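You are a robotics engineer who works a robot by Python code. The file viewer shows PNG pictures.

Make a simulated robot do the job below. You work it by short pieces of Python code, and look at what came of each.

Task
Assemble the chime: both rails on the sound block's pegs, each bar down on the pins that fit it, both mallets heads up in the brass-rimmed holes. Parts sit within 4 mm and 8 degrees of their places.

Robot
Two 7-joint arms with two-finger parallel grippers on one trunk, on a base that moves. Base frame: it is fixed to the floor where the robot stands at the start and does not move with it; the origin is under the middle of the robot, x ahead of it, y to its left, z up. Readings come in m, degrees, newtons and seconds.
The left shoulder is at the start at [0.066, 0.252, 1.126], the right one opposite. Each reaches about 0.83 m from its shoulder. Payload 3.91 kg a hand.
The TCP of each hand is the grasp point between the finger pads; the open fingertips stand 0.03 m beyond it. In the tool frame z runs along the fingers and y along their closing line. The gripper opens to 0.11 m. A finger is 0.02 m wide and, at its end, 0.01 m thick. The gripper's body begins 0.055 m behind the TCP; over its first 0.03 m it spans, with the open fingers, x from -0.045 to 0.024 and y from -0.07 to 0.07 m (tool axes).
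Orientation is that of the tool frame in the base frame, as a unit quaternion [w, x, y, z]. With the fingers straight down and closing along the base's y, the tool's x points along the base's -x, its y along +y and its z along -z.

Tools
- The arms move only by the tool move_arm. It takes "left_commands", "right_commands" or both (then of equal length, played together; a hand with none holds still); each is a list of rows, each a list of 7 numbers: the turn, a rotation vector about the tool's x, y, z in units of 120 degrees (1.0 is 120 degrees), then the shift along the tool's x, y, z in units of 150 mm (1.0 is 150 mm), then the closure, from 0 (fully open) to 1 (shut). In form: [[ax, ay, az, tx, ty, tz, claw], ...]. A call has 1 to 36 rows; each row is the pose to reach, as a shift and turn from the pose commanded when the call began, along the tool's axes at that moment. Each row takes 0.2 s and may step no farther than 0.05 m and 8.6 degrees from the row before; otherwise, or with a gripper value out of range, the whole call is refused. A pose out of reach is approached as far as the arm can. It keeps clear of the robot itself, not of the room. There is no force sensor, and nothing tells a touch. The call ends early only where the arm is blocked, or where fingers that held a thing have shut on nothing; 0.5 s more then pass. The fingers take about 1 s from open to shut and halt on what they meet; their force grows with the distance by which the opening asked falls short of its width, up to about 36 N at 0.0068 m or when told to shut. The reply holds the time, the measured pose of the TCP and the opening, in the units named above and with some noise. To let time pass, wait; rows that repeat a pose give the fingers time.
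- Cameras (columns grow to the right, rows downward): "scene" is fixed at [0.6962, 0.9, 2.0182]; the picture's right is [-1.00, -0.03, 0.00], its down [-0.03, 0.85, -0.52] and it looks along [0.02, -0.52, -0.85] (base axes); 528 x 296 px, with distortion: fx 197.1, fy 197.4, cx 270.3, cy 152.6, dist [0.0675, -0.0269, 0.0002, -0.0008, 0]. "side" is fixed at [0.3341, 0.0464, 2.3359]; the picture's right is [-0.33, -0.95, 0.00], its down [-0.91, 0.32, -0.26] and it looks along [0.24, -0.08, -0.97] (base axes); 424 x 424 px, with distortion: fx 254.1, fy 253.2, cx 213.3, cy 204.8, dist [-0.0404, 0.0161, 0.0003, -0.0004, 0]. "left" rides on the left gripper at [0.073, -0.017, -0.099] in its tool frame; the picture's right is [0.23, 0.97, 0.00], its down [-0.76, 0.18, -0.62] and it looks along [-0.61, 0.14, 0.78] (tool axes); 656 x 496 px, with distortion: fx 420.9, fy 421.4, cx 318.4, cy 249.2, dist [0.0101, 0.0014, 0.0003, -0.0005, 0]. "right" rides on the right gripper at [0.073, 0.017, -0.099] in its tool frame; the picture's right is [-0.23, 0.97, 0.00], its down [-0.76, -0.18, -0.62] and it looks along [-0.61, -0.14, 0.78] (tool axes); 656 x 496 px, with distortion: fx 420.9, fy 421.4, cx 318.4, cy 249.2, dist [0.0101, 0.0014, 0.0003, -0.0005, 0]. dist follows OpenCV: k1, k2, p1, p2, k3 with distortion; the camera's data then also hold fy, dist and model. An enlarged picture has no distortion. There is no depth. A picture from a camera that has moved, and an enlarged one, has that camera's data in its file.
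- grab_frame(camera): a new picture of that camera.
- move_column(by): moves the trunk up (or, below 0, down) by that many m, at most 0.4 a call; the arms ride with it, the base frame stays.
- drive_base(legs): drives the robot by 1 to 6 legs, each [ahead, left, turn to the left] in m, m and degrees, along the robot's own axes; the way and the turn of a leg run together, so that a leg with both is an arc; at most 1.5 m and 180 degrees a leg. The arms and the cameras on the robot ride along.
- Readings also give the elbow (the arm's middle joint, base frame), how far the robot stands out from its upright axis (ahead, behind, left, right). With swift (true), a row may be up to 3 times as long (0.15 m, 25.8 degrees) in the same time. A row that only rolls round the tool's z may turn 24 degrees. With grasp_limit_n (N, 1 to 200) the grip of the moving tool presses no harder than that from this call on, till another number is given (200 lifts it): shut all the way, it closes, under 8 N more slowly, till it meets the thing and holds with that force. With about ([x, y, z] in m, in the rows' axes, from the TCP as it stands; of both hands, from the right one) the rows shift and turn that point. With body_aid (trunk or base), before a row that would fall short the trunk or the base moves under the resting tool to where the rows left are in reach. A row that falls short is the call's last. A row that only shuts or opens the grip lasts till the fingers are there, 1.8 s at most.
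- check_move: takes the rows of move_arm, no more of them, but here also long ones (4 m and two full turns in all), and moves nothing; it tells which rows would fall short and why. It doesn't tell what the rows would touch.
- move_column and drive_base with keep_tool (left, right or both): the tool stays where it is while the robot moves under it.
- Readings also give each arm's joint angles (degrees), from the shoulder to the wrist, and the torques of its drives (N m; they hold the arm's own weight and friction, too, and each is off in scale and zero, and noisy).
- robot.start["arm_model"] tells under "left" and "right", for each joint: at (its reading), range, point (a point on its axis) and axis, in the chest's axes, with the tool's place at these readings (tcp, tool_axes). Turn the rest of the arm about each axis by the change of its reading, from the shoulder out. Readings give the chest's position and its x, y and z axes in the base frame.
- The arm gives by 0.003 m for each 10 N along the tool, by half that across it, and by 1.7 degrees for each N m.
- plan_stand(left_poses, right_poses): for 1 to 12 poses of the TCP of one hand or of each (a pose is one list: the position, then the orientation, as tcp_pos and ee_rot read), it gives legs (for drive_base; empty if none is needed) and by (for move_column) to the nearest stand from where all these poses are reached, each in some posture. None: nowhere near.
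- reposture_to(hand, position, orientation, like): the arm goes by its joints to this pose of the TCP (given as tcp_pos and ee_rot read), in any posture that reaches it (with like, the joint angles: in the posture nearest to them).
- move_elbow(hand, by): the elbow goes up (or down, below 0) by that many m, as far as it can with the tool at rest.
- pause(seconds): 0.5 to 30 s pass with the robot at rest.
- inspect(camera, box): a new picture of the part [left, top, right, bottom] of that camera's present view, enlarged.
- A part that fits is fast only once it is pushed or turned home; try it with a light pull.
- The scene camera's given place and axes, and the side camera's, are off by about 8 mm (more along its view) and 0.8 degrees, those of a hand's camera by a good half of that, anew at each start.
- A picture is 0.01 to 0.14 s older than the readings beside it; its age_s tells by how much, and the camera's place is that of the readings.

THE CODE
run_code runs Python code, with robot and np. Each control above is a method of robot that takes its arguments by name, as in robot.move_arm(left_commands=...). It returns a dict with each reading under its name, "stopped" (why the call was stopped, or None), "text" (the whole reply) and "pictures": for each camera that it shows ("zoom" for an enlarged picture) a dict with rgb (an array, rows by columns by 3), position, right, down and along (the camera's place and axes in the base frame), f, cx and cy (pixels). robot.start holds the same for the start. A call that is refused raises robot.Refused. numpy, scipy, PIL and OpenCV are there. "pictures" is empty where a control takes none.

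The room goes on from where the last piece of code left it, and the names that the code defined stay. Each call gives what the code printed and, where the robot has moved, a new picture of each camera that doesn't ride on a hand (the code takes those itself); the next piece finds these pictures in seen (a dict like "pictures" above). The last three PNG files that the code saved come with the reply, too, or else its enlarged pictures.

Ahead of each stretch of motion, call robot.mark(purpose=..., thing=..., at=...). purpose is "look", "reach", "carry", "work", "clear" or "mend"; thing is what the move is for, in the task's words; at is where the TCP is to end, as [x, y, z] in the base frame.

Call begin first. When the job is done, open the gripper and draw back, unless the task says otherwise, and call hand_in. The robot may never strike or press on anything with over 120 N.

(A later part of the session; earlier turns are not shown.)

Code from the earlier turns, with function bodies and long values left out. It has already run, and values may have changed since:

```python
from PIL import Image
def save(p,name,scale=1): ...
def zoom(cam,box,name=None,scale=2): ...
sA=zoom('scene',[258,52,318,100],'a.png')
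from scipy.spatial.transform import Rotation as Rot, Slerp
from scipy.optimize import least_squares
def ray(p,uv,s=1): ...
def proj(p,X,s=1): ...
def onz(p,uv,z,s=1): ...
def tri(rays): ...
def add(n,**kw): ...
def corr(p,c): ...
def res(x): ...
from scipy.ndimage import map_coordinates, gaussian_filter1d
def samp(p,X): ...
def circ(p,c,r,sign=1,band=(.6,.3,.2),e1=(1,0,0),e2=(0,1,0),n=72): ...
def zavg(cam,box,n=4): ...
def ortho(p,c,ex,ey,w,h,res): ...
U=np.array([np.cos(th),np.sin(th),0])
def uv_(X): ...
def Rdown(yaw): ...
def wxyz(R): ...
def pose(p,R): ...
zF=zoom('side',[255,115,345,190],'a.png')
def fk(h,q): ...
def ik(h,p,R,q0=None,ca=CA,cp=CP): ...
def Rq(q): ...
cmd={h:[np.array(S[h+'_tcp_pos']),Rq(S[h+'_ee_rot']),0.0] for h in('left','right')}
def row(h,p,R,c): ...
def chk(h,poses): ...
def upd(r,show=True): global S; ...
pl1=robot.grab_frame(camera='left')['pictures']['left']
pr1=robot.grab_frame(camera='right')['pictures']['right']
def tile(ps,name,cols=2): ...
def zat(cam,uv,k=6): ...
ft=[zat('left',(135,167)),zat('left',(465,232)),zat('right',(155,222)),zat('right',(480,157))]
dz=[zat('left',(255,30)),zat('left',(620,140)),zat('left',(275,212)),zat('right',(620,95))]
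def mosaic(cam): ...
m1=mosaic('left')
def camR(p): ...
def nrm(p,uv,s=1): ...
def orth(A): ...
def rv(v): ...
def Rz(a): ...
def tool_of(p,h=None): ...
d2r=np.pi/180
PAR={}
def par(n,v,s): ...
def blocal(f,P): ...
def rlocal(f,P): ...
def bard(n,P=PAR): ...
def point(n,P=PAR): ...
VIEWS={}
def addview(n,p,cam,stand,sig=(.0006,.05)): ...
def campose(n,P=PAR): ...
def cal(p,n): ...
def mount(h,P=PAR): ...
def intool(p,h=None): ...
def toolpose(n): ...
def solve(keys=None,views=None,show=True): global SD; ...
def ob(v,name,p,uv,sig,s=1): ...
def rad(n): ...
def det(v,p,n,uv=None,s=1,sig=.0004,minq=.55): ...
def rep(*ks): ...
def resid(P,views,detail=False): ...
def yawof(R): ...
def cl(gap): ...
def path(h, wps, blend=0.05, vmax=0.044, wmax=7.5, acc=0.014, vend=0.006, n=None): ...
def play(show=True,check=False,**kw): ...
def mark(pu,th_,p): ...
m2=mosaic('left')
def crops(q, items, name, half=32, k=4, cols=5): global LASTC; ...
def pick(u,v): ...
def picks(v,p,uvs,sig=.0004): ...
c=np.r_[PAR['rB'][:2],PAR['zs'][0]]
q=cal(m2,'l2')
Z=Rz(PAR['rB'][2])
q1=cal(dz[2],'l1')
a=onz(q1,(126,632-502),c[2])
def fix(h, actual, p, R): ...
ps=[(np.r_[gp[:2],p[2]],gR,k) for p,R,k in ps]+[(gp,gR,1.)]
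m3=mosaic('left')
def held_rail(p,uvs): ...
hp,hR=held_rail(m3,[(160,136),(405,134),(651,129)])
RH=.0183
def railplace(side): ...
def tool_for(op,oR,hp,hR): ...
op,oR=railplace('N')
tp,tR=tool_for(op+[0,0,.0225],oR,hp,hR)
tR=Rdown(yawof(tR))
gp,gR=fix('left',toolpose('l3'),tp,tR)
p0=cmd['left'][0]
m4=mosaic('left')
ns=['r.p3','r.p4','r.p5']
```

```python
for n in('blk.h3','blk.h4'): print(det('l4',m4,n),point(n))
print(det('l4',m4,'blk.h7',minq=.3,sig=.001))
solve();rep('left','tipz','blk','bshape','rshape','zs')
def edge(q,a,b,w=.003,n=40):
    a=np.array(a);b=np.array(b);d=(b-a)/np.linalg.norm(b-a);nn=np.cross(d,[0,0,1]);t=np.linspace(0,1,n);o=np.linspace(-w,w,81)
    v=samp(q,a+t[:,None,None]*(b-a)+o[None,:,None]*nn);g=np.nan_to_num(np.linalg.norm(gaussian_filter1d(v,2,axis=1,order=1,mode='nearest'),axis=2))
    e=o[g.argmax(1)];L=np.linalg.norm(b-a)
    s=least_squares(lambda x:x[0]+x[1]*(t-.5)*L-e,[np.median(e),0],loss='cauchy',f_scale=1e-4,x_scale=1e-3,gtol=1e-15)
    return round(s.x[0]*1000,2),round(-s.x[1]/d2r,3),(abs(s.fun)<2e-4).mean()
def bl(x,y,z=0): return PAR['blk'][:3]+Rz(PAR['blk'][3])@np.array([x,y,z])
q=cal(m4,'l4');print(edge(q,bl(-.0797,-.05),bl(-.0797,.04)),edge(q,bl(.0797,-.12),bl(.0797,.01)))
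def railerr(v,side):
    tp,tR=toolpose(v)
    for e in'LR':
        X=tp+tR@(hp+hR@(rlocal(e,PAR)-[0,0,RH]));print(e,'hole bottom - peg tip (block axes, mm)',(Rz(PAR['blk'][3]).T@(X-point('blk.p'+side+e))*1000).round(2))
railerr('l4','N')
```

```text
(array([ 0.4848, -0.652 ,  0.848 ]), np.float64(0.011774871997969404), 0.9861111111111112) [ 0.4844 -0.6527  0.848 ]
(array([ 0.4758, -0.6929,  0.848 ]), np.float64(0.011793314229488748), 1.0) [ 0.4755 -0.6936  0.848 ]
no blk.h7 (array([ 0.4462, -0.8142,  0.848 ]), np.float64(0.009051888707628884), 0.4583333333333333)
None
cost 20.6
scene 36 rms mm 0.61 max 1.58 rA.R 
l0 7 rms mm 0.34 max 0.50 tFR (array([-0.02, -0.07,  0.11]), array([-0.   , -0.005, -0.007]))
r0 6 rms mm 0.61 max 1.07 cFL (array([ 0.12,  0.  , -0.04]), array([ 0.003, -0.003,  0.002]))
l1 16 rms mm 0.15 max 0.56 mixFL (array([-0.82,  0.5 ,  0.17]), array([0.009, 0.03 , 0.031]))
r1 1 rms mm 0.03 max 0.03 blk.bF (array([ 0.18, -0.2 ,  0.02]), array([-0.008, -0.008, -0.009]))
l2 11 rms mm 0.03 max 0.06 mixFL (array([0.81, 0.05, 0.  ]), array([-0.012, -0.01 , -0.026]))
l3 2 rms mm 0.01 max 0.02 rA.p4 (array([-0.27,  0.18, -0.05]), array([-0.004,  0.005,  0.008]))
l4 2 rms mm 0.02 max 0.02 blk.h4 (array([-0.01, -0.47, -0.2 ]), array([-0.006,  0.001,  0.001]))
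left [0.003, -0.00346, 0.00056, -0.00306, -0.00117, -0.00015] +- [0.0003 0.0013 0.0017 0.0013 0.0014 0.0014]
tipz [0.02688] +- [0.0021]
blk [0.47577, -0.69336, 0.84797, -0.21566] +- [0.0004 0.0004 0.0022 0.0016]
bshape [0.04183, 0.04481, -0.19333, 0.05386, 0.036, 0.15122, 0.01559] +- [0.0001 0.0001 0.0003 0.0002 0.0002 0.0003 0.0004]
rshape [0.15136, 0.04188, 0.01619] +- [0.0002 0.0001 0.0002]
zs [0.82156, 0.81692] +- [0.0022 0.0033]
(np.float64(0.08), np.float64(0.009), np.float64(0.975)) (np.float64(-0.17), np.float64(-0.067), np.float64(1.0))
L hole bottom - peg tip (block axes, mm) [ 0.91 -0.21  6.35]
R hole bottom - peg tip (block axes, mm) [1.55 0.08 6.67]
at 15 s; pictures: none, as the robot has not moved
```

```python
op,oR=railplace('N');tp,tR=tool_for(op+[0,0,.0168],oR,hp,hR)
gp,gR=fix('left',toolpose('l4'),tp,tR)
r=play(left=path('left',[(gp,gR,1)],n=2))
m5=mosaic('left');addview('l5',m5,'left',None)
for n in('blk.h3','blk.h4'): det('l5',m5,n)
solve(show=False);q=cal(m5,'l5');print(edge(q,bl(-.0797,-.05),bl(-.0797,.04)),edge(q,bl(.0797,-.12),bl(.0797,.01)));railerr('l5','N');print(PAR['vl5'])
```

```text
t 15.6 rows 2 stopped None chest [0.135, -0.697, 1.1351]
  left [0.4318, -0.6809, 0.9003] cmd [ 0.4316 -0.6847  0.8987] gap 0.0173 q [111.0, 26.3, -90.7, 128.8, 83.1, -90.9, 13.5] tq [19.21, 3.45, 4.63, 1.52, -0.04, 0.32, -0.48]
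(np.float64(0.08), np.float64(-0.006), np.float64(1.0)) (np.float64(-0.19), np.float64(-0.045), np.float64(1.0))
L hole bottom - peg tip (block axes, mm) [ 0.3  -0.09  1.1 ]
R hole bottom - peg tip (block axes, mm) [0.34 0.19 1.7 ]
[ 0.0008 -0.0003  0.0003 -0.0002 -0.0002  0.0002]
at 16 s; pictures: scene, side, 150_zoom.png, 151_zoom.png, 152_zoom.png
```

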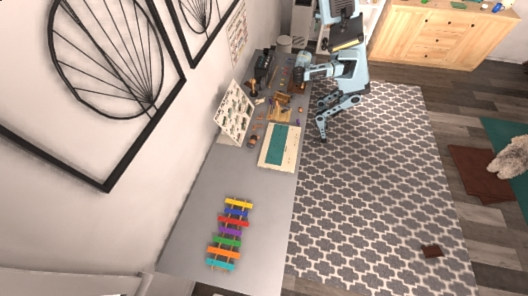

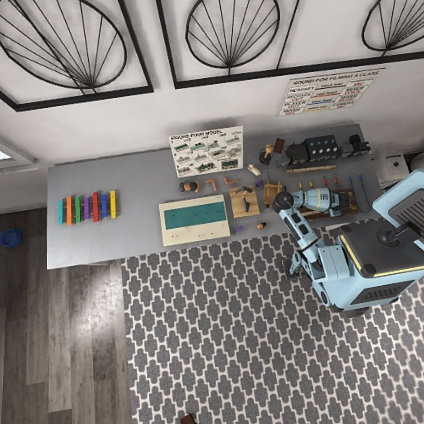

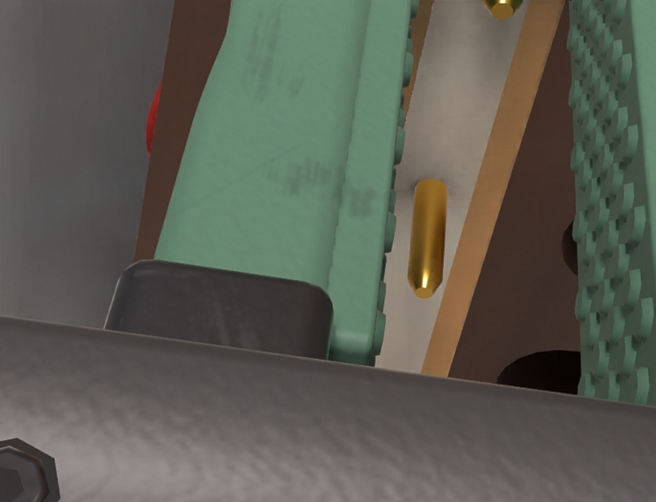

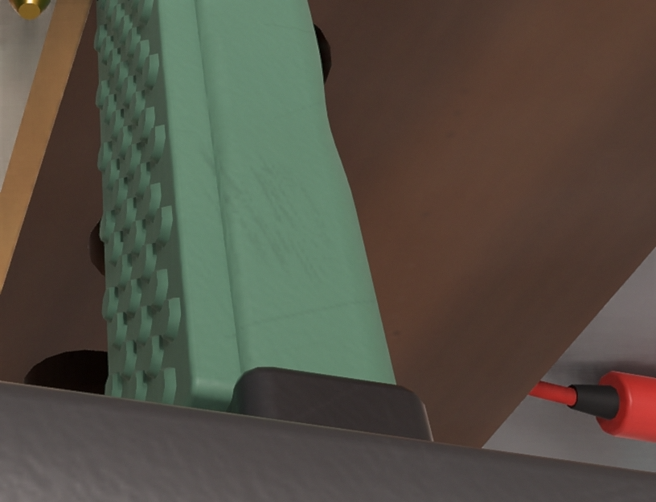

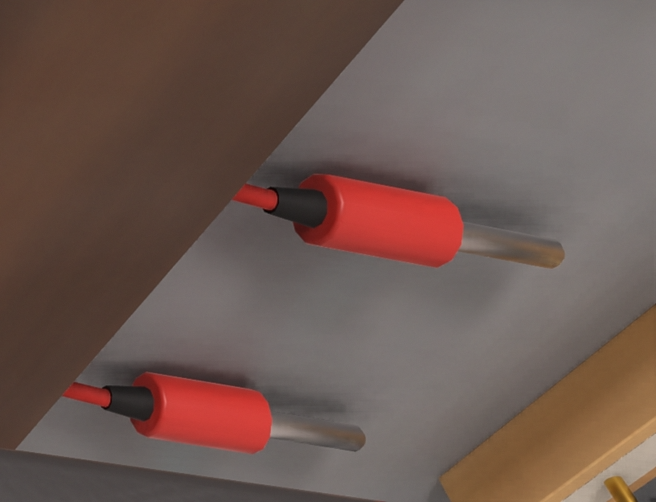

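```python
op,oR=railplace('N');tp,tR=tool_for(op+[0,0,-.0025],oR,hp,hR)
gp,_=fix('left',toolpose('l5'),tp,tR);gR=cmd['left'][1]
mark('work','near rail onto its pegs',gp)
r=play(left=path('left',[(gp,gR,1)],n=5))
m6=mosaic('left');addview('l6',m6,'left',None)
for n in('blk.h3','blk.h4'): det('l6',m6,n)
solve(show=False);q=cal(m6,'l6');print(edge(q,bl(-.0797,-.05),bl(-.0797,.04)),edge(q,bl(.0797,-.10),bl(.0797,.0)));railerr('l6','N');print(PAR['vl6'])
save(m6,'b.png',2/3)
crops(intool(m6),[(n,hp+hR@rlocal(n[2:],PAR),.001) for n in ns],'a.png',half=42,k=3)
zs_=zoom('side',[288,163,360,235],'c.png')
```

```text
t 16.8 rows 5 stopped None chest [0.1344, -0.6968, 1.1353]
  left [0.4306, -0.6834, 0.8839] cmd [ 0.4313 -0.6848  0.8792] gap 0.0173 q [109.4, 26.2, -92.2, 128.4, 80.4, -90.1, 13.4] tq [15.91, 3.68, 3.12, 1.45, 0.04, 0.51, -0.43]
(np.float64(-0.0), np.float64(-0.002), np.float64(1.0)) (np.float64(-0.33), np.float64(-0.1), np.float64(0.925))
L hole bottom - peg tip (block axes, mm) [ -0.38   0.01 -13.84]
R hole bottom - peg tip (block axes, mm) [  0.05   0.34 -14.21]
[ 0.0003 -0.0001  0.0006 -0.0002 -0.0001  0.0001]
at 17 s; pictures: scene, side, b.png, a.png, c.png
```

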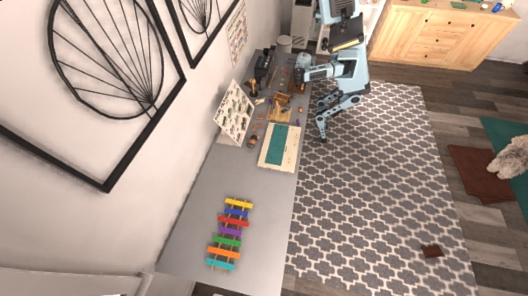

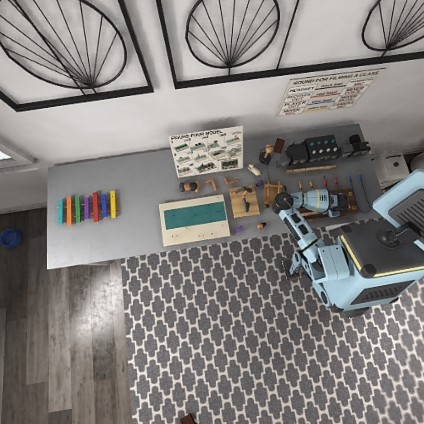

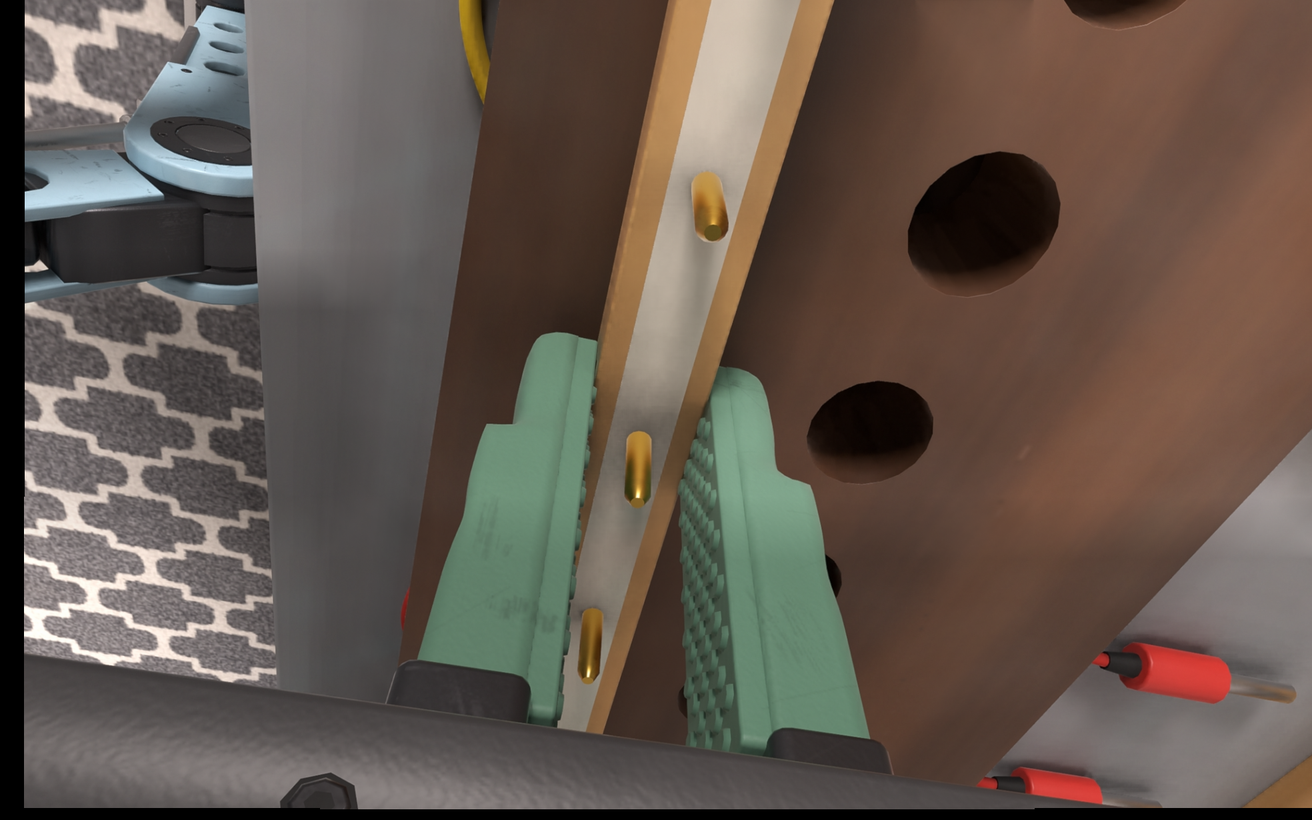

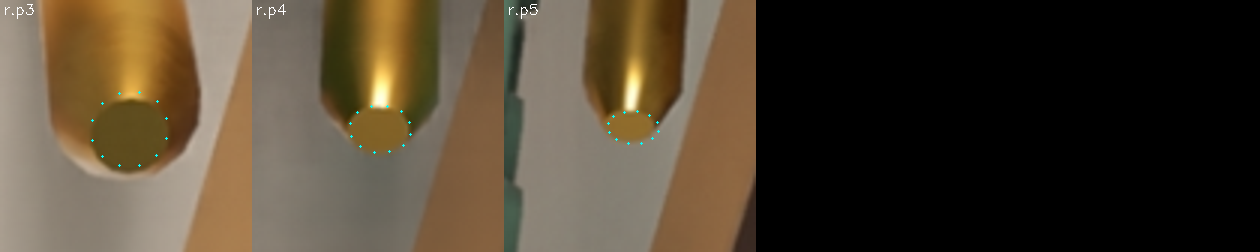

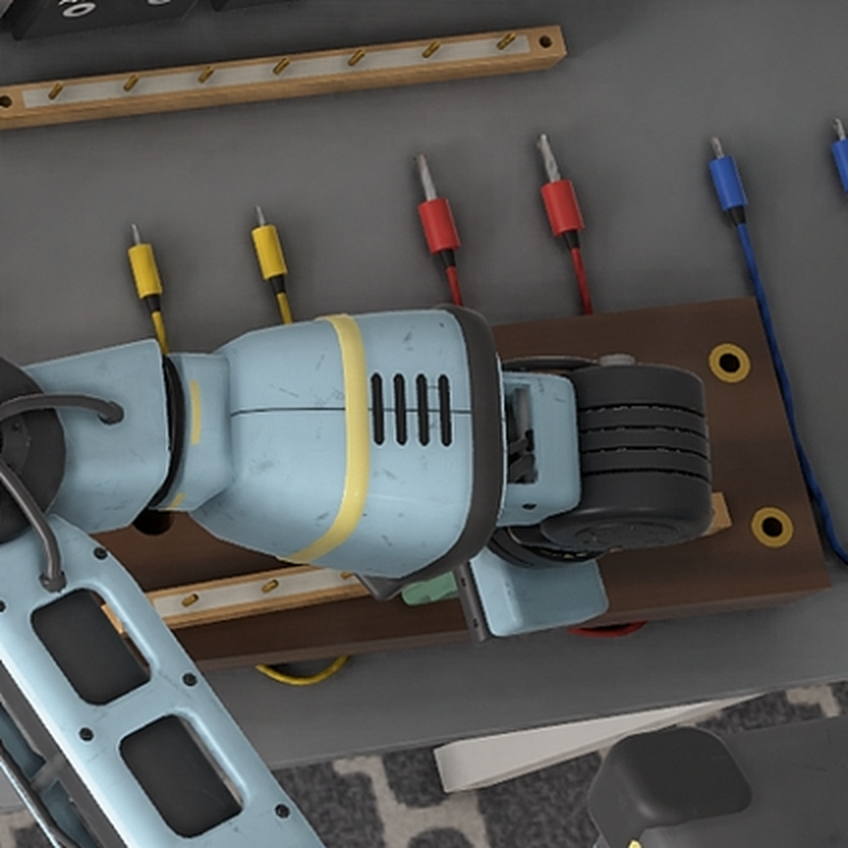

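```python
def ra(x,y,z=0): return np.r_[PAR['rA'][:2],PAR['zs'][0]]+Rz(PAR['rA'][2])@np.array([x,y,z])
ims=[]
for m,v,y0 in((m3,'l3',.04),(m2,'l2',.04)):
    q=cal(m,v);zz=np.arange(.004,-.026,-.0001);yy=np.arange(-.02,.02,.0001)+y0
    X=ra(-.009,0)+zz[:,None,None]*np.array([0,0,1.])+yy[None,:,None]*Rz(PAR['rA'][2])[:,1]
    im=np.nan_to_num(samp(q,X));ims.append(im);g=np.linalg.norm(np.gradient(im.mean(1),axis=0),axis=1);print(zz[150+g[150:].argmax()])
q=cal(ft[1],'l1');X=np.r_[PAR['rB'][:2],PAR['zs'][0]]+Rz(PAR['rB'][2])@np.array([-.009,0,0])+zz[:,None,None]*np.array([0,0,1.])+yy[None,:,None]*Rz(PAR['rB'][2])[:,1]
im=np.nan_to_num(samp(q,X));ims.append(im);g=np.linalg.norm(np.gradient(im.mean(1),axis=0),axis=1);print(zz[150+g[150:].argmax()])
tile(ims,'a.png',3)
z_=zoom('scene',[280,70,312,98],'b.png')
```

```text
-0.01929999999999996
-0.01909999999999996
-0.01929999999999996
at 17 s; pictures: a.png, b.png
```

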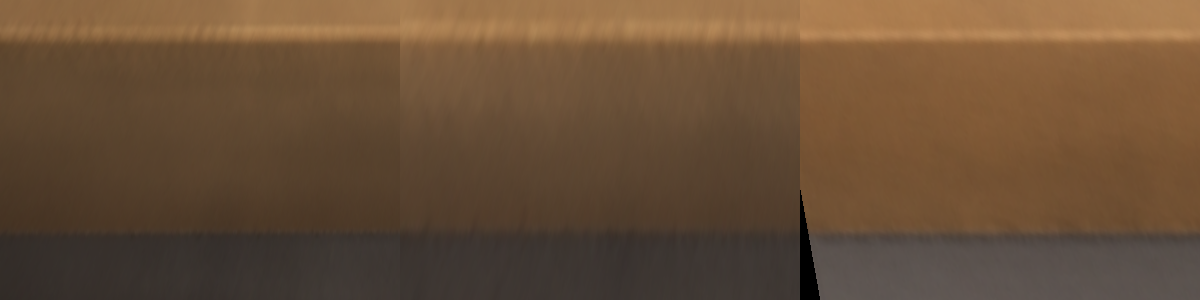

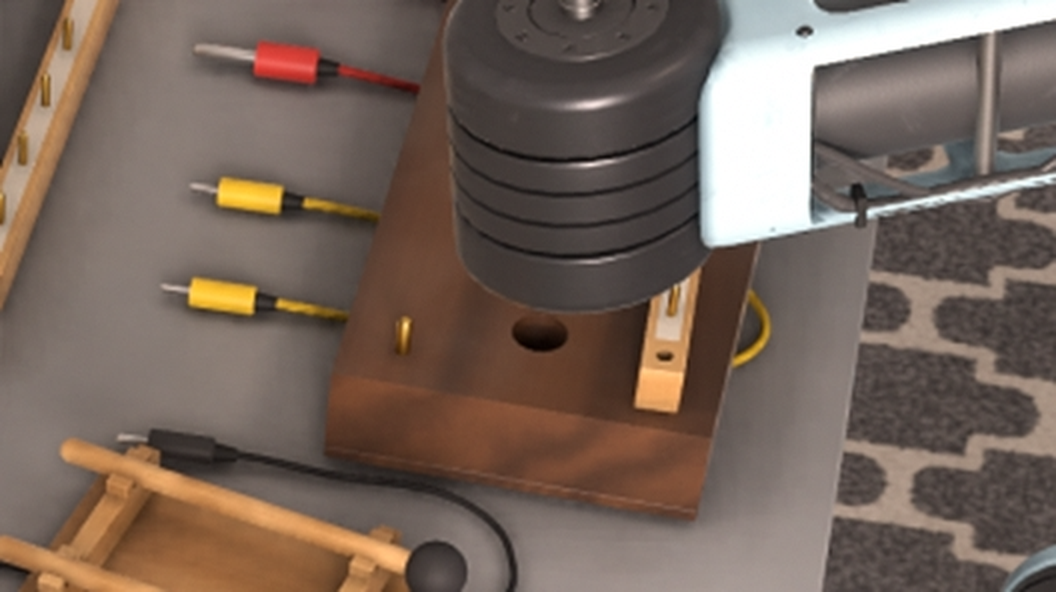

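```python
RH=.0199
seat=cmd['left'][0]+[0,0,.0041];gR=cmd['left'][1]
def quick(v,h='left',feats=('blk.h3','blk.h4'),stand=None):
    m=mosaic(h);addview(v,m,h,stand)
    for n in feats: det(v,m,n)
    solve(['v'+v],[v],show=False);return m
mark('work','near rail: press home',seat)
r=play(left=path('left',[(seat-[0,0,.008],gR,1)],n=2))
m7=quick('l7');railerr('l7','N')
mark('work','near rail: light pull',seat+[0,0,.003])
r=play(left=path('left',[(seat+[0,0,.003],gR,1)],n=3))
m8=quick('l8');railerr('l8','N')
crops(intool(m8),[(n,hp+hR@rlocal(n[2:],PAR),.001) for n in ns],'a.png',half=42,k=3)
```

```text
t 17.4 rows 2 stopped None chest [0.1333, -0.696, 1.1344]
  left [0.4306, -0.6834, 0.8839] cmd [ 0.4313 -0.6848  0.8753] gap 0.0173 q [109.3, 26.2, -92.2, 128.3, 80.4, -90.1, 13.3] tq [12.76, 2.87, 0.91, 0.81, -0.19, 0.73, -0.41]
L hole bottom - peg tip (block axes, mm) [ -0.38   0.01 -15.46]
R hole bottom - peg tip (block axes, mm) [  0.07   0.33 -15.8 ]
t 18.4 rows 3 stopped None chest [0.1354, -0.6972, 1.1347]
  left [0.4312, -0.6819, 0.8863] cmd [ 0.4313 -0.6848  0.8863] gap 0.0173 q [109.6, 26.2, -91.8, 128.6, 80.8, -90.4, 13.6] tq [19.69, 1.97, 5.22, 2.68, 0.37, 0.34, -0.45]
L hole bottom - peg tip (block axes, mm) [ -0.97  -0.32 -12.73]
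R hole bottom - peg tip (block axes, mm) [  0.41   0.07 -12.87]
at 18 s; pictures: scene, side, a.png
```

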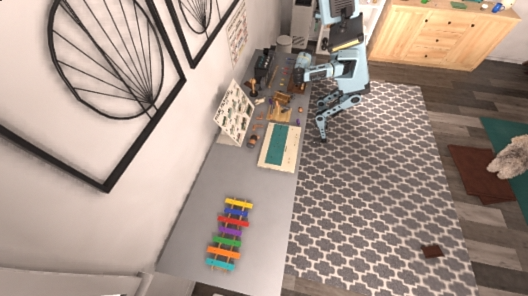

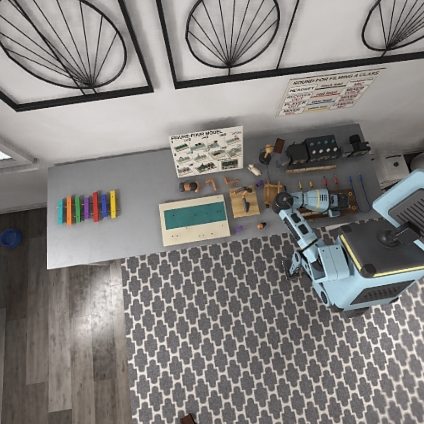

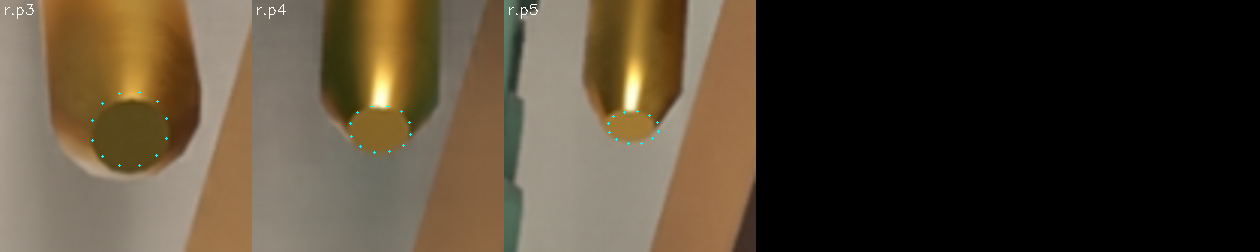

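```python
tp,tR=toolpose('l6');q=cal(zs_,'side')
for uv in[(472,636),(484,641),(495,636)]:
    o,d=ray(q,uv,2);o=tR.T@(o-tp);d=tR.T@d;print(o+d*(.024-o[0])/d[0])
for uv in[(607,618)]:
    o,d=ray(q,uv,2);o=tR.T@(o-tp);d=tR.T@d;print(o+d*(-.045-o[0])/d[0])
for p,h,uvs in((pr1,'right',[(1290,593),(1311,607)]),(pl1,'left',[(1275,833),(1311,885)])):
    for uv in uvs:
        o,d=ray(intool(p,h),uv,2);print(h,o+d*(-.055-o[2])/d[2],o+d*(.024-o[0])/d[0])
print('mixer corner in rail A frame',Rz(PAR['rA'][2]).T@(PAR['mixFL']-ra(0,0)))
print('knob',Rz(PAR['rA'][2]).T@(tri([ray(cal(m2,'l2'),(1305,715),2/3),ray(cal(m1,'l1'),(727,706),2/3)])[0]-ra(0,0)))
z_=zoom('side',[315,190,355,230],'a.png')
z2_=zoom('scene',[285,35,325,85],'b.png')
```

```text
[ 0.024  -0.0512 -0.0617]
[ 0.024  -0.0557 -0.0718]
[ 0.024  -0.0556 -0.0836]
[-0.045  -0.0532 -0.0573]
right [ 0.0194  0.0564 -0.055 ] [ 0.024   0.0533 -0.0588]
right [ 0.0175  0.0582 -0.055 ] [ 0.024   0.0538 -0.0601]
left [ 0.0196  0.0577 -0.055 ] [ 0.024   0.0521 -0.0582]
left [ 0.0123  0.0675 -0.055 ] [ 0.024   0.0524 -0.0625]
mixer corner in rail A frame [0.0472 0.0185 0.0653]
knob [ 0.0808 -0.0045  0.079 ]
at 18 s; pictures: a.png, b.png
```

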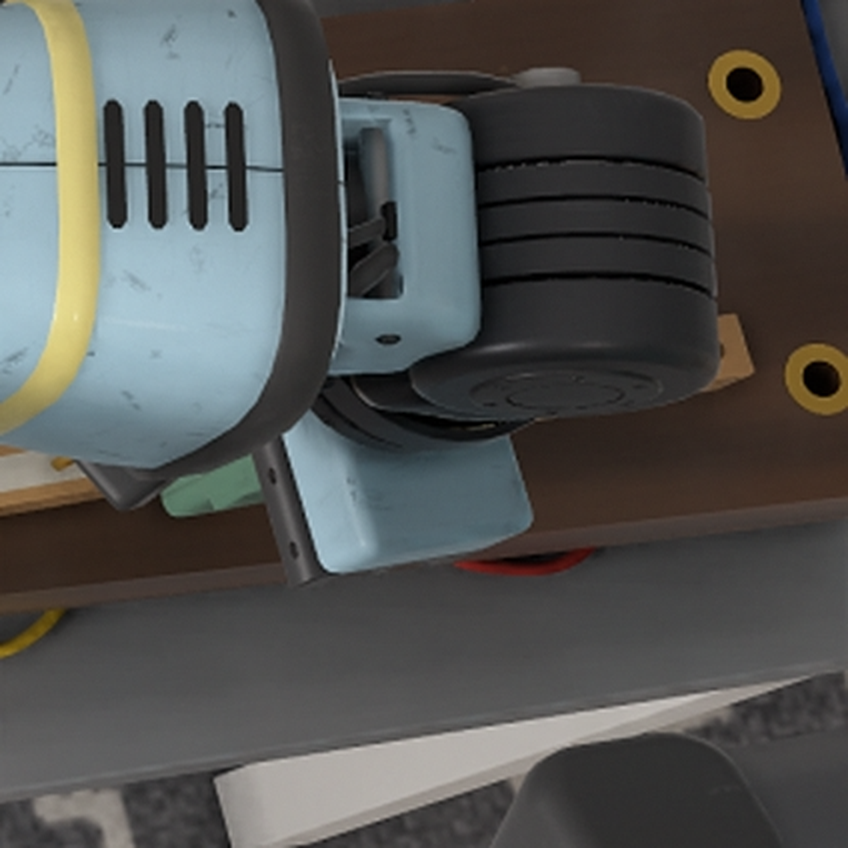

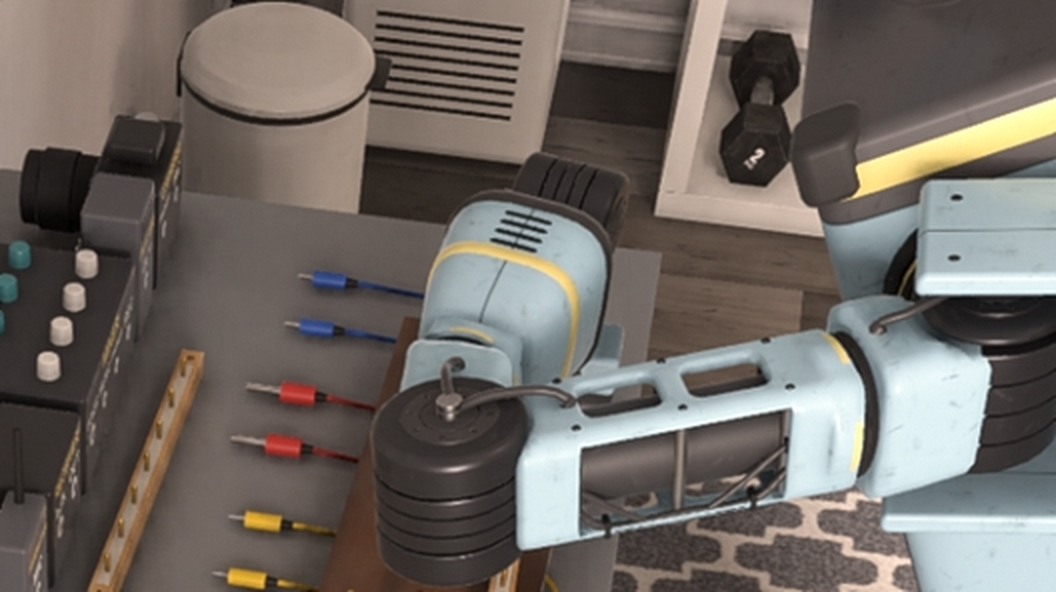

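```python
mark('work','near rail: press home',seat)
dn=seat-[0,0,.002]
r=play(left=path('left',[(dn,gR,1)],n=2))
mark('clear','near rail',dn)
r=play(left=[(dn,gR,cl(.032))])
c=ra(0,0);Rg=Rdown(PAR['rA'][2]/d2r-90);off=np.array([.0015,-.001,0])
hov=c+off+[0,0,.055]
mark('reach','far rail',c+[0,0,.017])
r=play(left=path('left',[(np.r_[dn[:2],.96],gR,cl(.032)),(np.r_[hov[:2],.96],Rg,cl(.032)),(hov,Rg,cl(.032))],blend=.04))
m9=mosaic('left');save(m9,'b.png',2/3);addview('l9',m9,'left',None);print(toolpose('l9')[0],yawof(toolpose('l9')[1]),yawof(Rg))
crops(cal(m9,'l9'),[(n,point(n),rad(n)[0]) for n in ['rA.p3','rA.p4','rA.p5','rA.p6']],'a.png',half=42,k=3)
zs_=zoom('side',[288,163,360,235],'c.png')
```

```text
t 18.9 rows 2 stopped None chest [0.135, -0.6971, 1.1349]
  left [0.4303, -0.6829, 0.8839] cmd [ 0.4313 -0.6848  0.8813] gap 0.0173 q [109.3, 26.2, -92.0, 128.4, 80.5, -90.2, 13.4] tq [17.31, 2.71, 3.85, 1.56, -0.14, 0.47, -0.42]
t 19.6 rows 1 stopped None chest [0.135, -0.6971, 1.1348]
  left [0.4308, -0.6824, 0.8822] cmd [ 0.4313 -0.6848  0.8813] gap 0.0321 q [109.1, 26.2, -92.2, 128.4, 80.1, -90.1, 13.4] tq [18.97, 3.74, 4.61, 1.59, -0.02, 0.27, -0.37]
t 22.9 rows 14 stopped None chest [0.1356, -0.6952, 1.135]
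  left [0.7124, -0.7478, 0.8778] cmd [ 0.7148 -0.7494  0.8762] gap 0.0321 q [110.9, 6.5, -88.1, 54.2, 83.9, -86.7, -44.2] tq [28.86, 3.18, 4.07, 1.71, 0.0, 0.27, -0.33]
[ 0.7118 -0.747   0.878 ] -102.16089058542246 -102.36501191271095
at 23 s; pictures: scene, side, b.png, a.png, c.png
```

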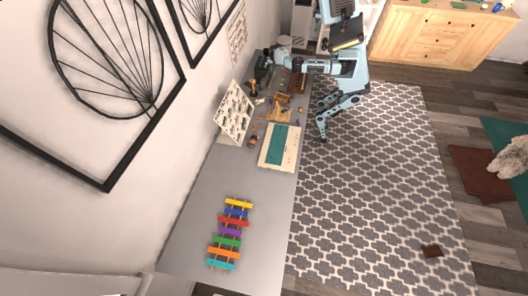

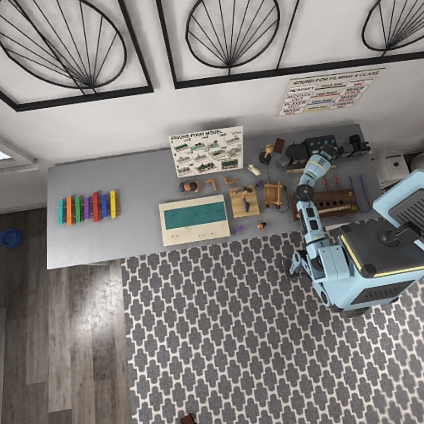

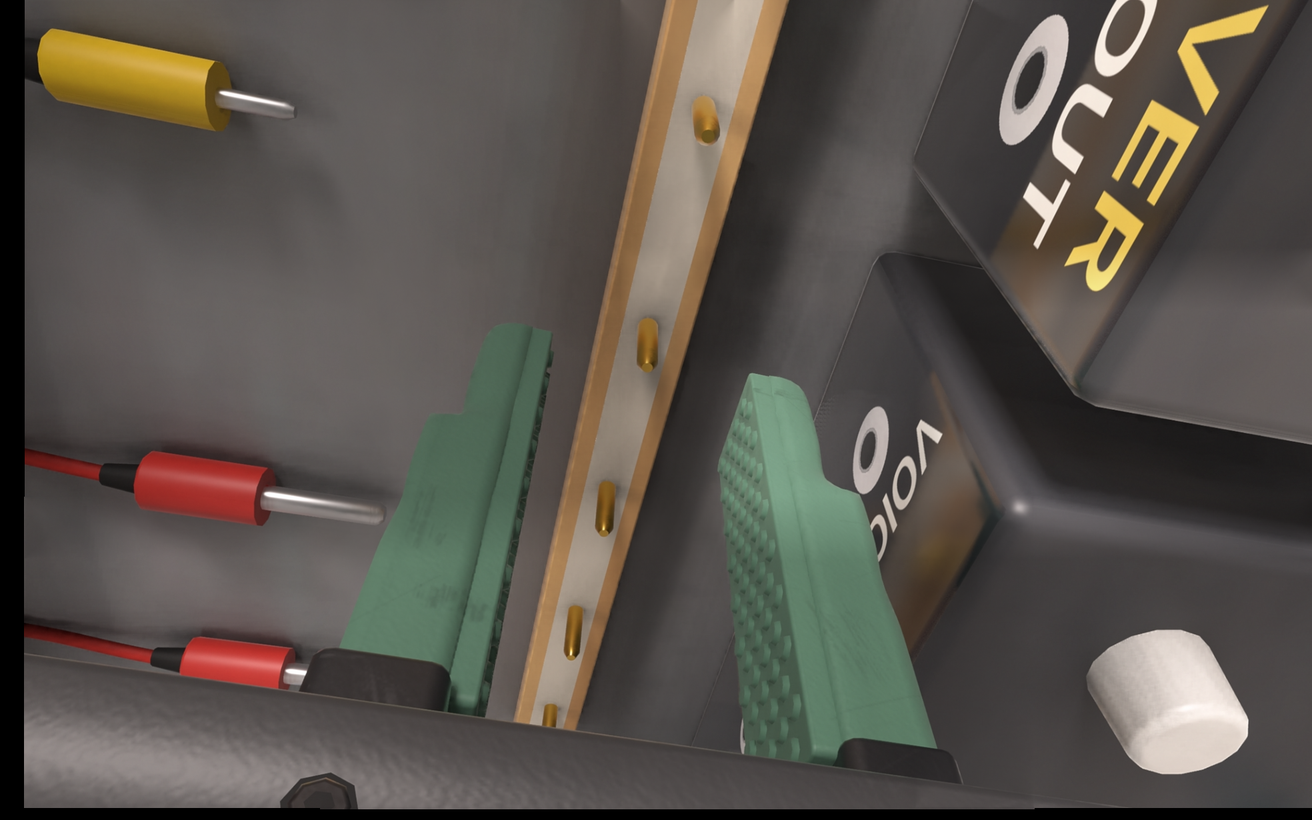

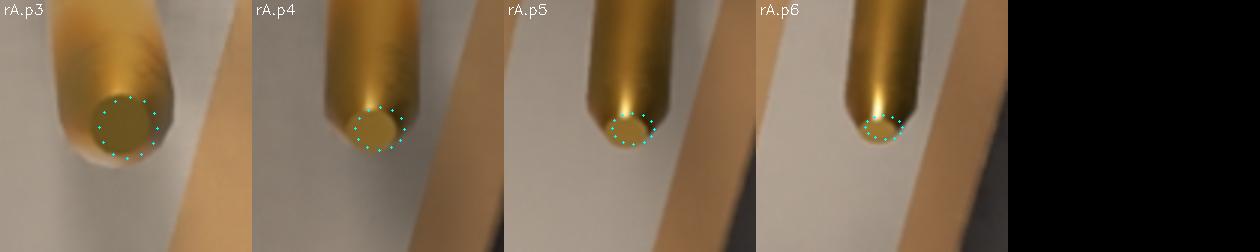

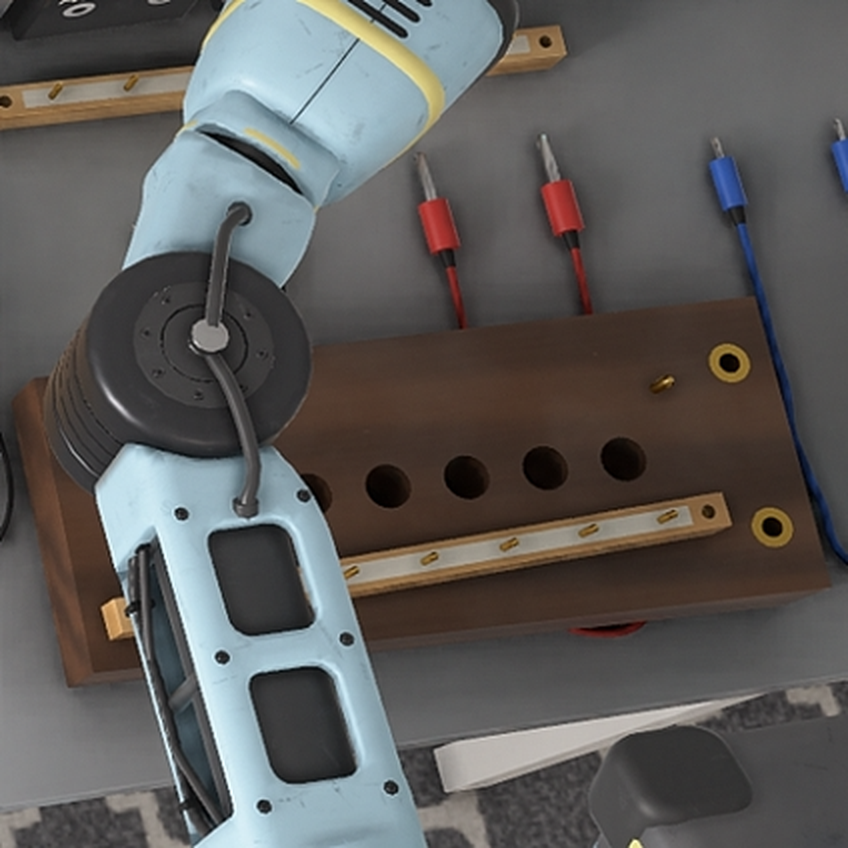

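```python
picks('l9',m9,[(120,125),(372,130),(627,132),(880,131)]);ob('l9','mixFL',m9,(1019,508),.004,2/3)
solve(['vl9','mixFL'],show=False);print(Rz(PAR['rA'][2]).T@(PAR['mixFL']-ra(0,0)))
gp,gR=fix('left',toolpose('l9'),ra(0,0,.0165),Rdown(PAR['rA'][2]/d2r-90))
ps=path('left',[(gp,gR,cl(.032))],n=4)
ps=[(np.r_[gp[:2],p[2]],gR,k) for p,R,k in ps]+[(gp,gR,1.)]
r=play(left=ps)
m10=mosaic('left');save(m10,'b.png',2/3);addview('l10',m10,'left',None);print(toolpose('l10')[0],yawof(toolpose('l10')[1]))
crops(cal(m10,'l10'),[(n,point(n),rad(n)[0]) for n in ['rA.p3','rA.p4','rA.p5']],'a.png',half=42,k=3)
```

```text
[0.0473 0.0184 0.0653]
t 24.5 rows 5 stopped None chest [0.1355, -0.6952, 1.135]
  left [0.7155, -0.7478, 0.8372] cmd [ 0.7161 -0.7506  0.8364] gap 0.0173 q [108.2, 4.2, -90.8, 49.1, 83.8, -83.1, -47.1] tq [27.36, 2.7, 3.67, 1.75, 0.03, 0.21, -0.36]
[ 0.7154 -0.7486  0.8363] -102.68322534864191
at 25 s; pictures: scene, side, b.png, a.png
```

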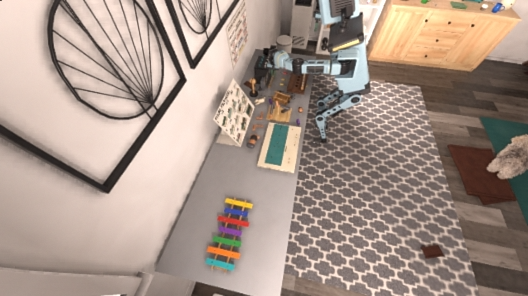

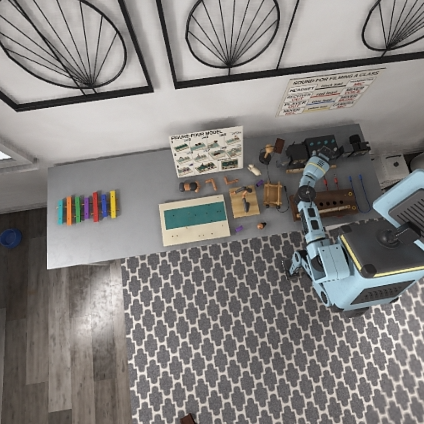

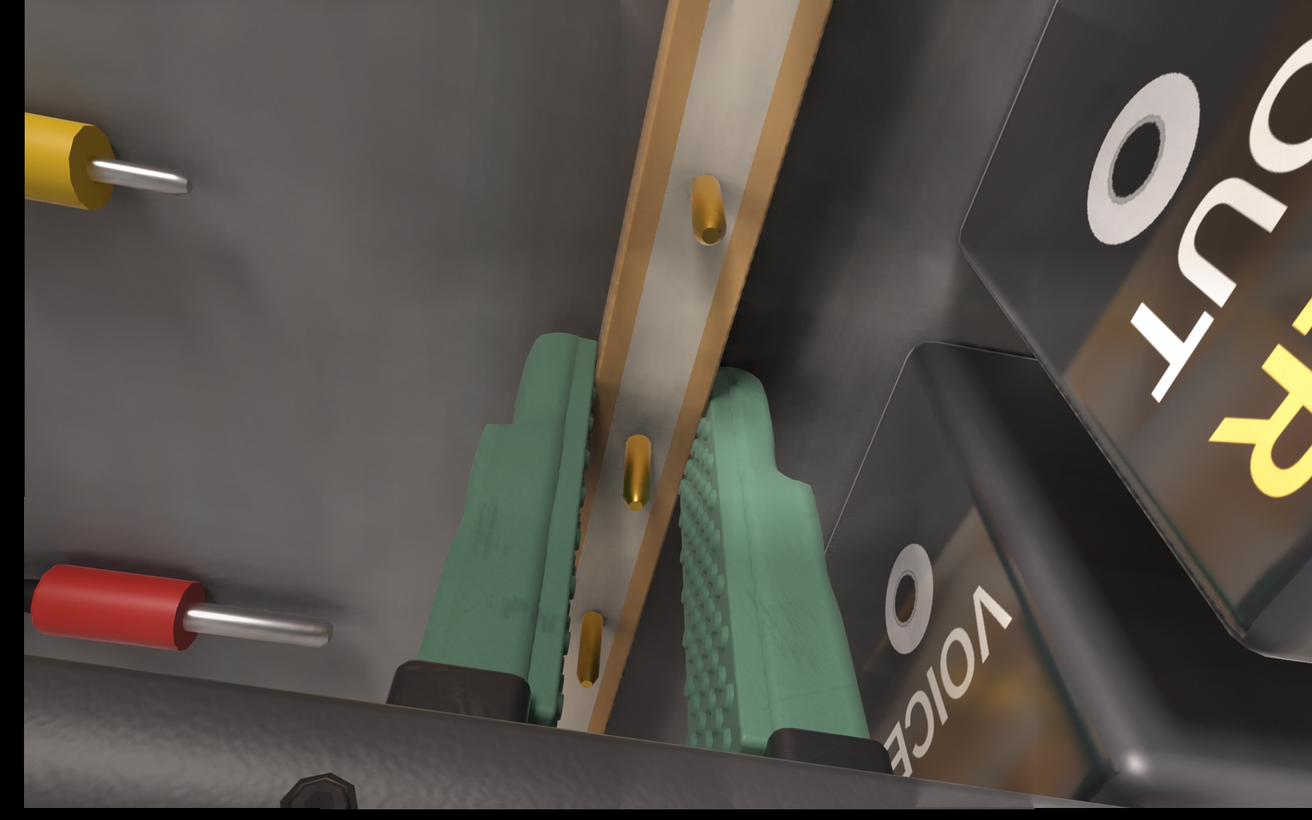

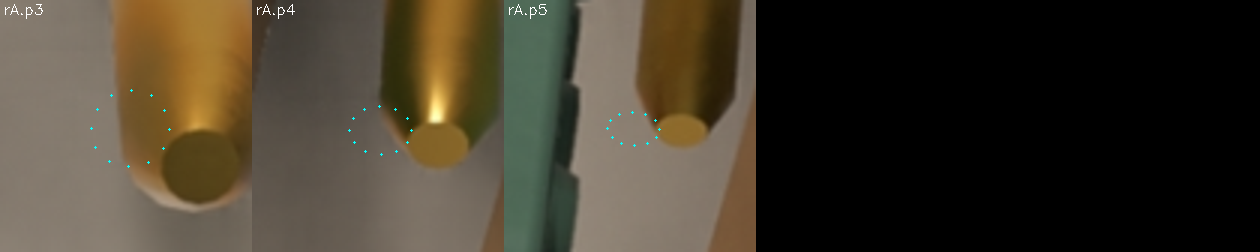

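```python
hp,hR=held_rail(m10,[(199,166),(438,146),(682,131)])
op,oR=railplace('F');tp,tR=tool_for(op+[0,0,.020],oR,hp,hR)
gp=tp+[0,-.0012,-.001];gR=Rdown(yawof(tR))
mark('carry','far rail',gp-[0,0,.02])
p0=cmd['left'][0]
r=play(left=path('left',[(np.r_[p0[:2],.93]-.006*U,cmd['left'][1],1),(np.r_[gp[:2],.93],gR,1),(gp,gR,1)],vmax=.035,blend=.04))
m11=mosaic('left');save(m11,'b.png',2/3);addview('l11',m11,'left',None)
for n in('blk.h3','blk.h4','blk.h5'): det('l11',m11,n)
solve(show=False);railerr('l11','F');q=cal(m11,'l11');print(edge(q,bl(.0797,.0),bl(.0797,.06)))
crops(intool(m11),[(n,hp+hR@rlocal(n[2:],PAR),.001) for n in ns],'a.png',half=42,k=3)
save(zat('right',(620,95),4),'c.png')
```

```text
held [-0.0009 -0.      0.0157] [-0.     -0.0137 -0.2982] [ 0.2  0.1 -0.5 -0.1  0.3  0.1 -0.  -0. ]
t 27.3 rows 12 stopped None chest [0.1356, -0.6952, 1.1347]
  left [0.5174, -0.7008, 0.9032] cmd [ 0.5196 -0.7032  0.9021] gap 0.0173 q [111.5, 25.5, -88.8, 112.1, 84.2, -90.7, -9.5] tq [22.16, 3.66, 5.78, 1.75, -0.02, 0.26, -0.36]
L hole bottom - peg tip (block axes, mm) [-1.44  0.29  3.53]
R hole bottom - peg tip (block axes, mm) [-2.12  0.69  4.25]
(np.float64(-0.08), np.float64(-0.007), np.float64(1.0))
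at 27 s; pictures: scene, side, b.png, a.png, c.png
```

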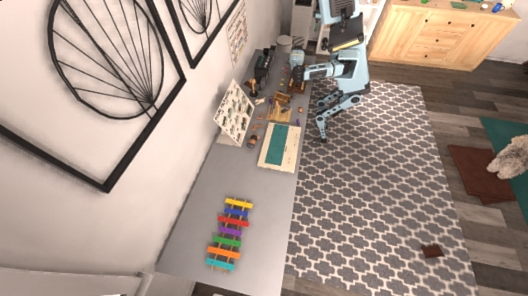

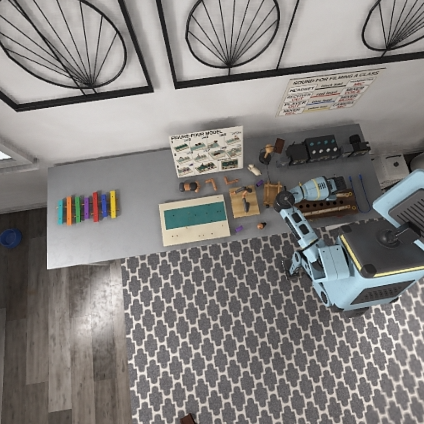

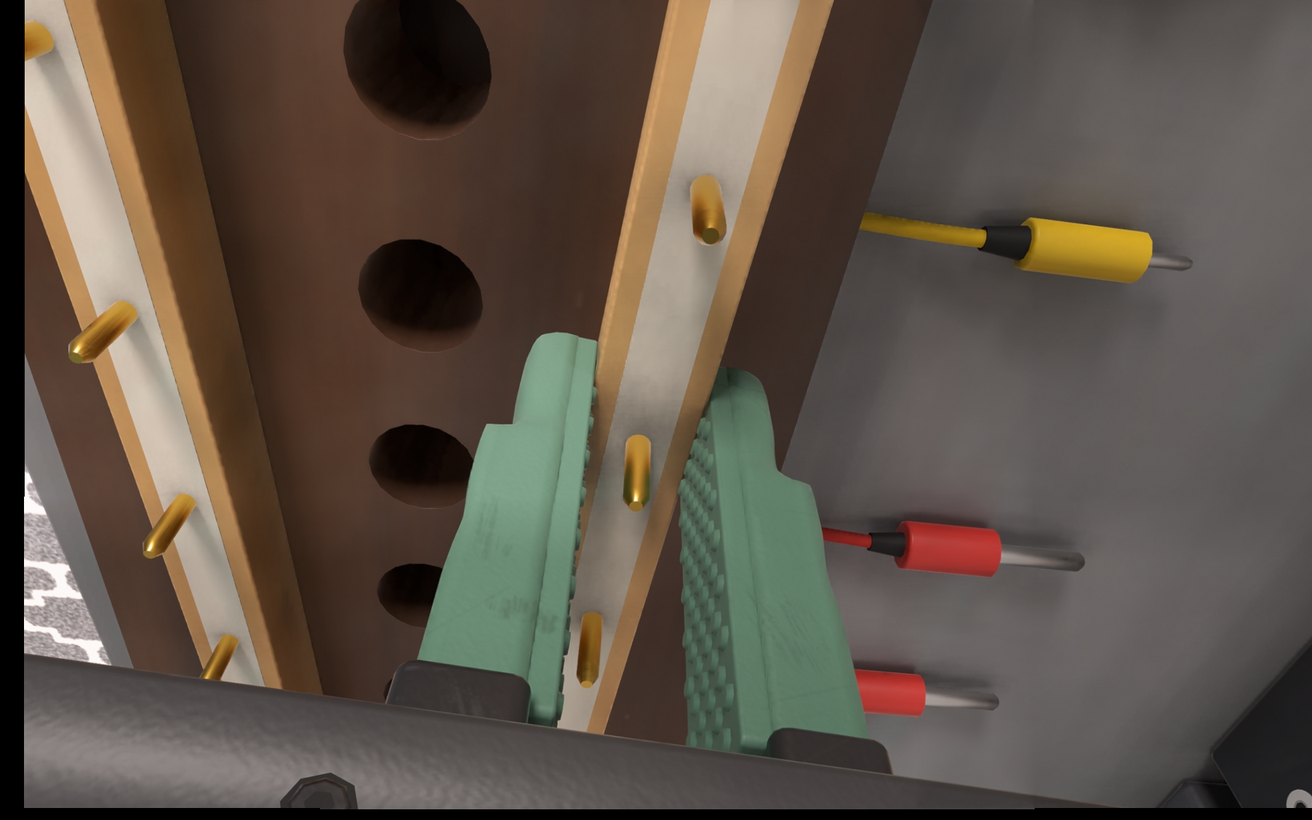

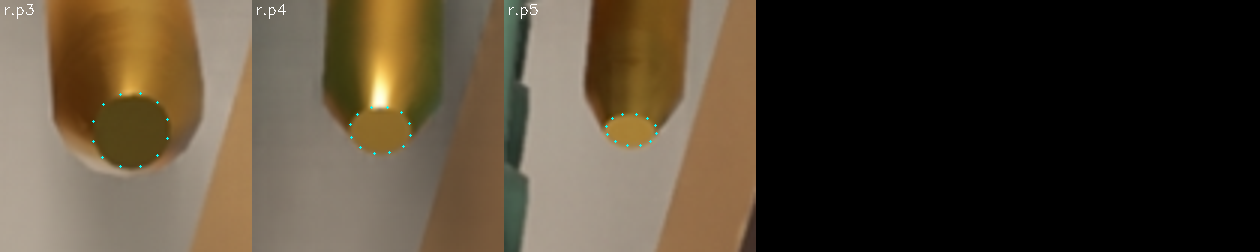

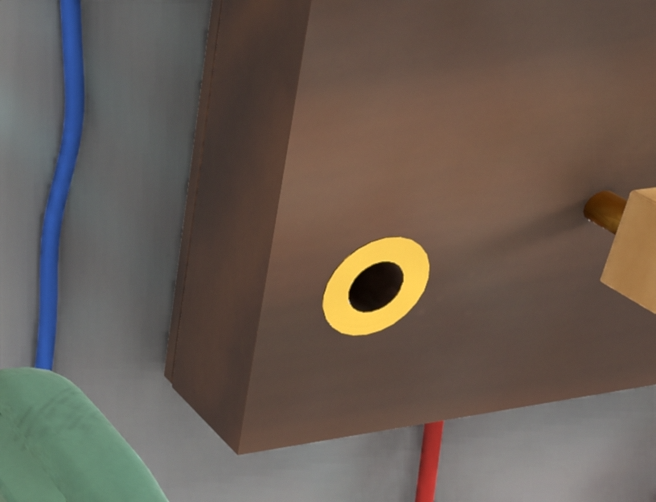

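```python
op,oR=railplace('F');tp,tR=tool_for(op+[0,0,.0165],oR,hp,hR)
gp,gR=fix('left',toolpose('l11'),tp,tR)
r=play(left=path('left',[(gp,gR,1)],n=2))
m12=quick('l12',feats=('blk.h3','blk.h4','blk.h5'));railerr('l12','F')
crops(intool(m12),[(n,hp+hR@rlocal(n[2:],PAR),.001) for n in ns],'a.png',half=42,k=3)
```

```text
t 28.2 rows 2 stopped None chest [0.1356, -0.6952, 1.1347]
  left [0.5193, -0.7035, 0.9001] cmd [ 0.5213 -0.7041  0.899 ] gap 0.0173 q [111.3, 25.1, -89.0, 111.4, 83.9, -90.5, -9.7] tq [22.1, 2.69, 5.87, 1.26, -0.05, 0.24, -0.34]
L hole bottom - peg tip (block axes, mm) [ 0.73 -1.6   1.04]
R hole bottom - peg tip (block axes, mm) [-0.15 -1.19  1.3 ]
at 28 s; pictures: scene, side, a.png
```

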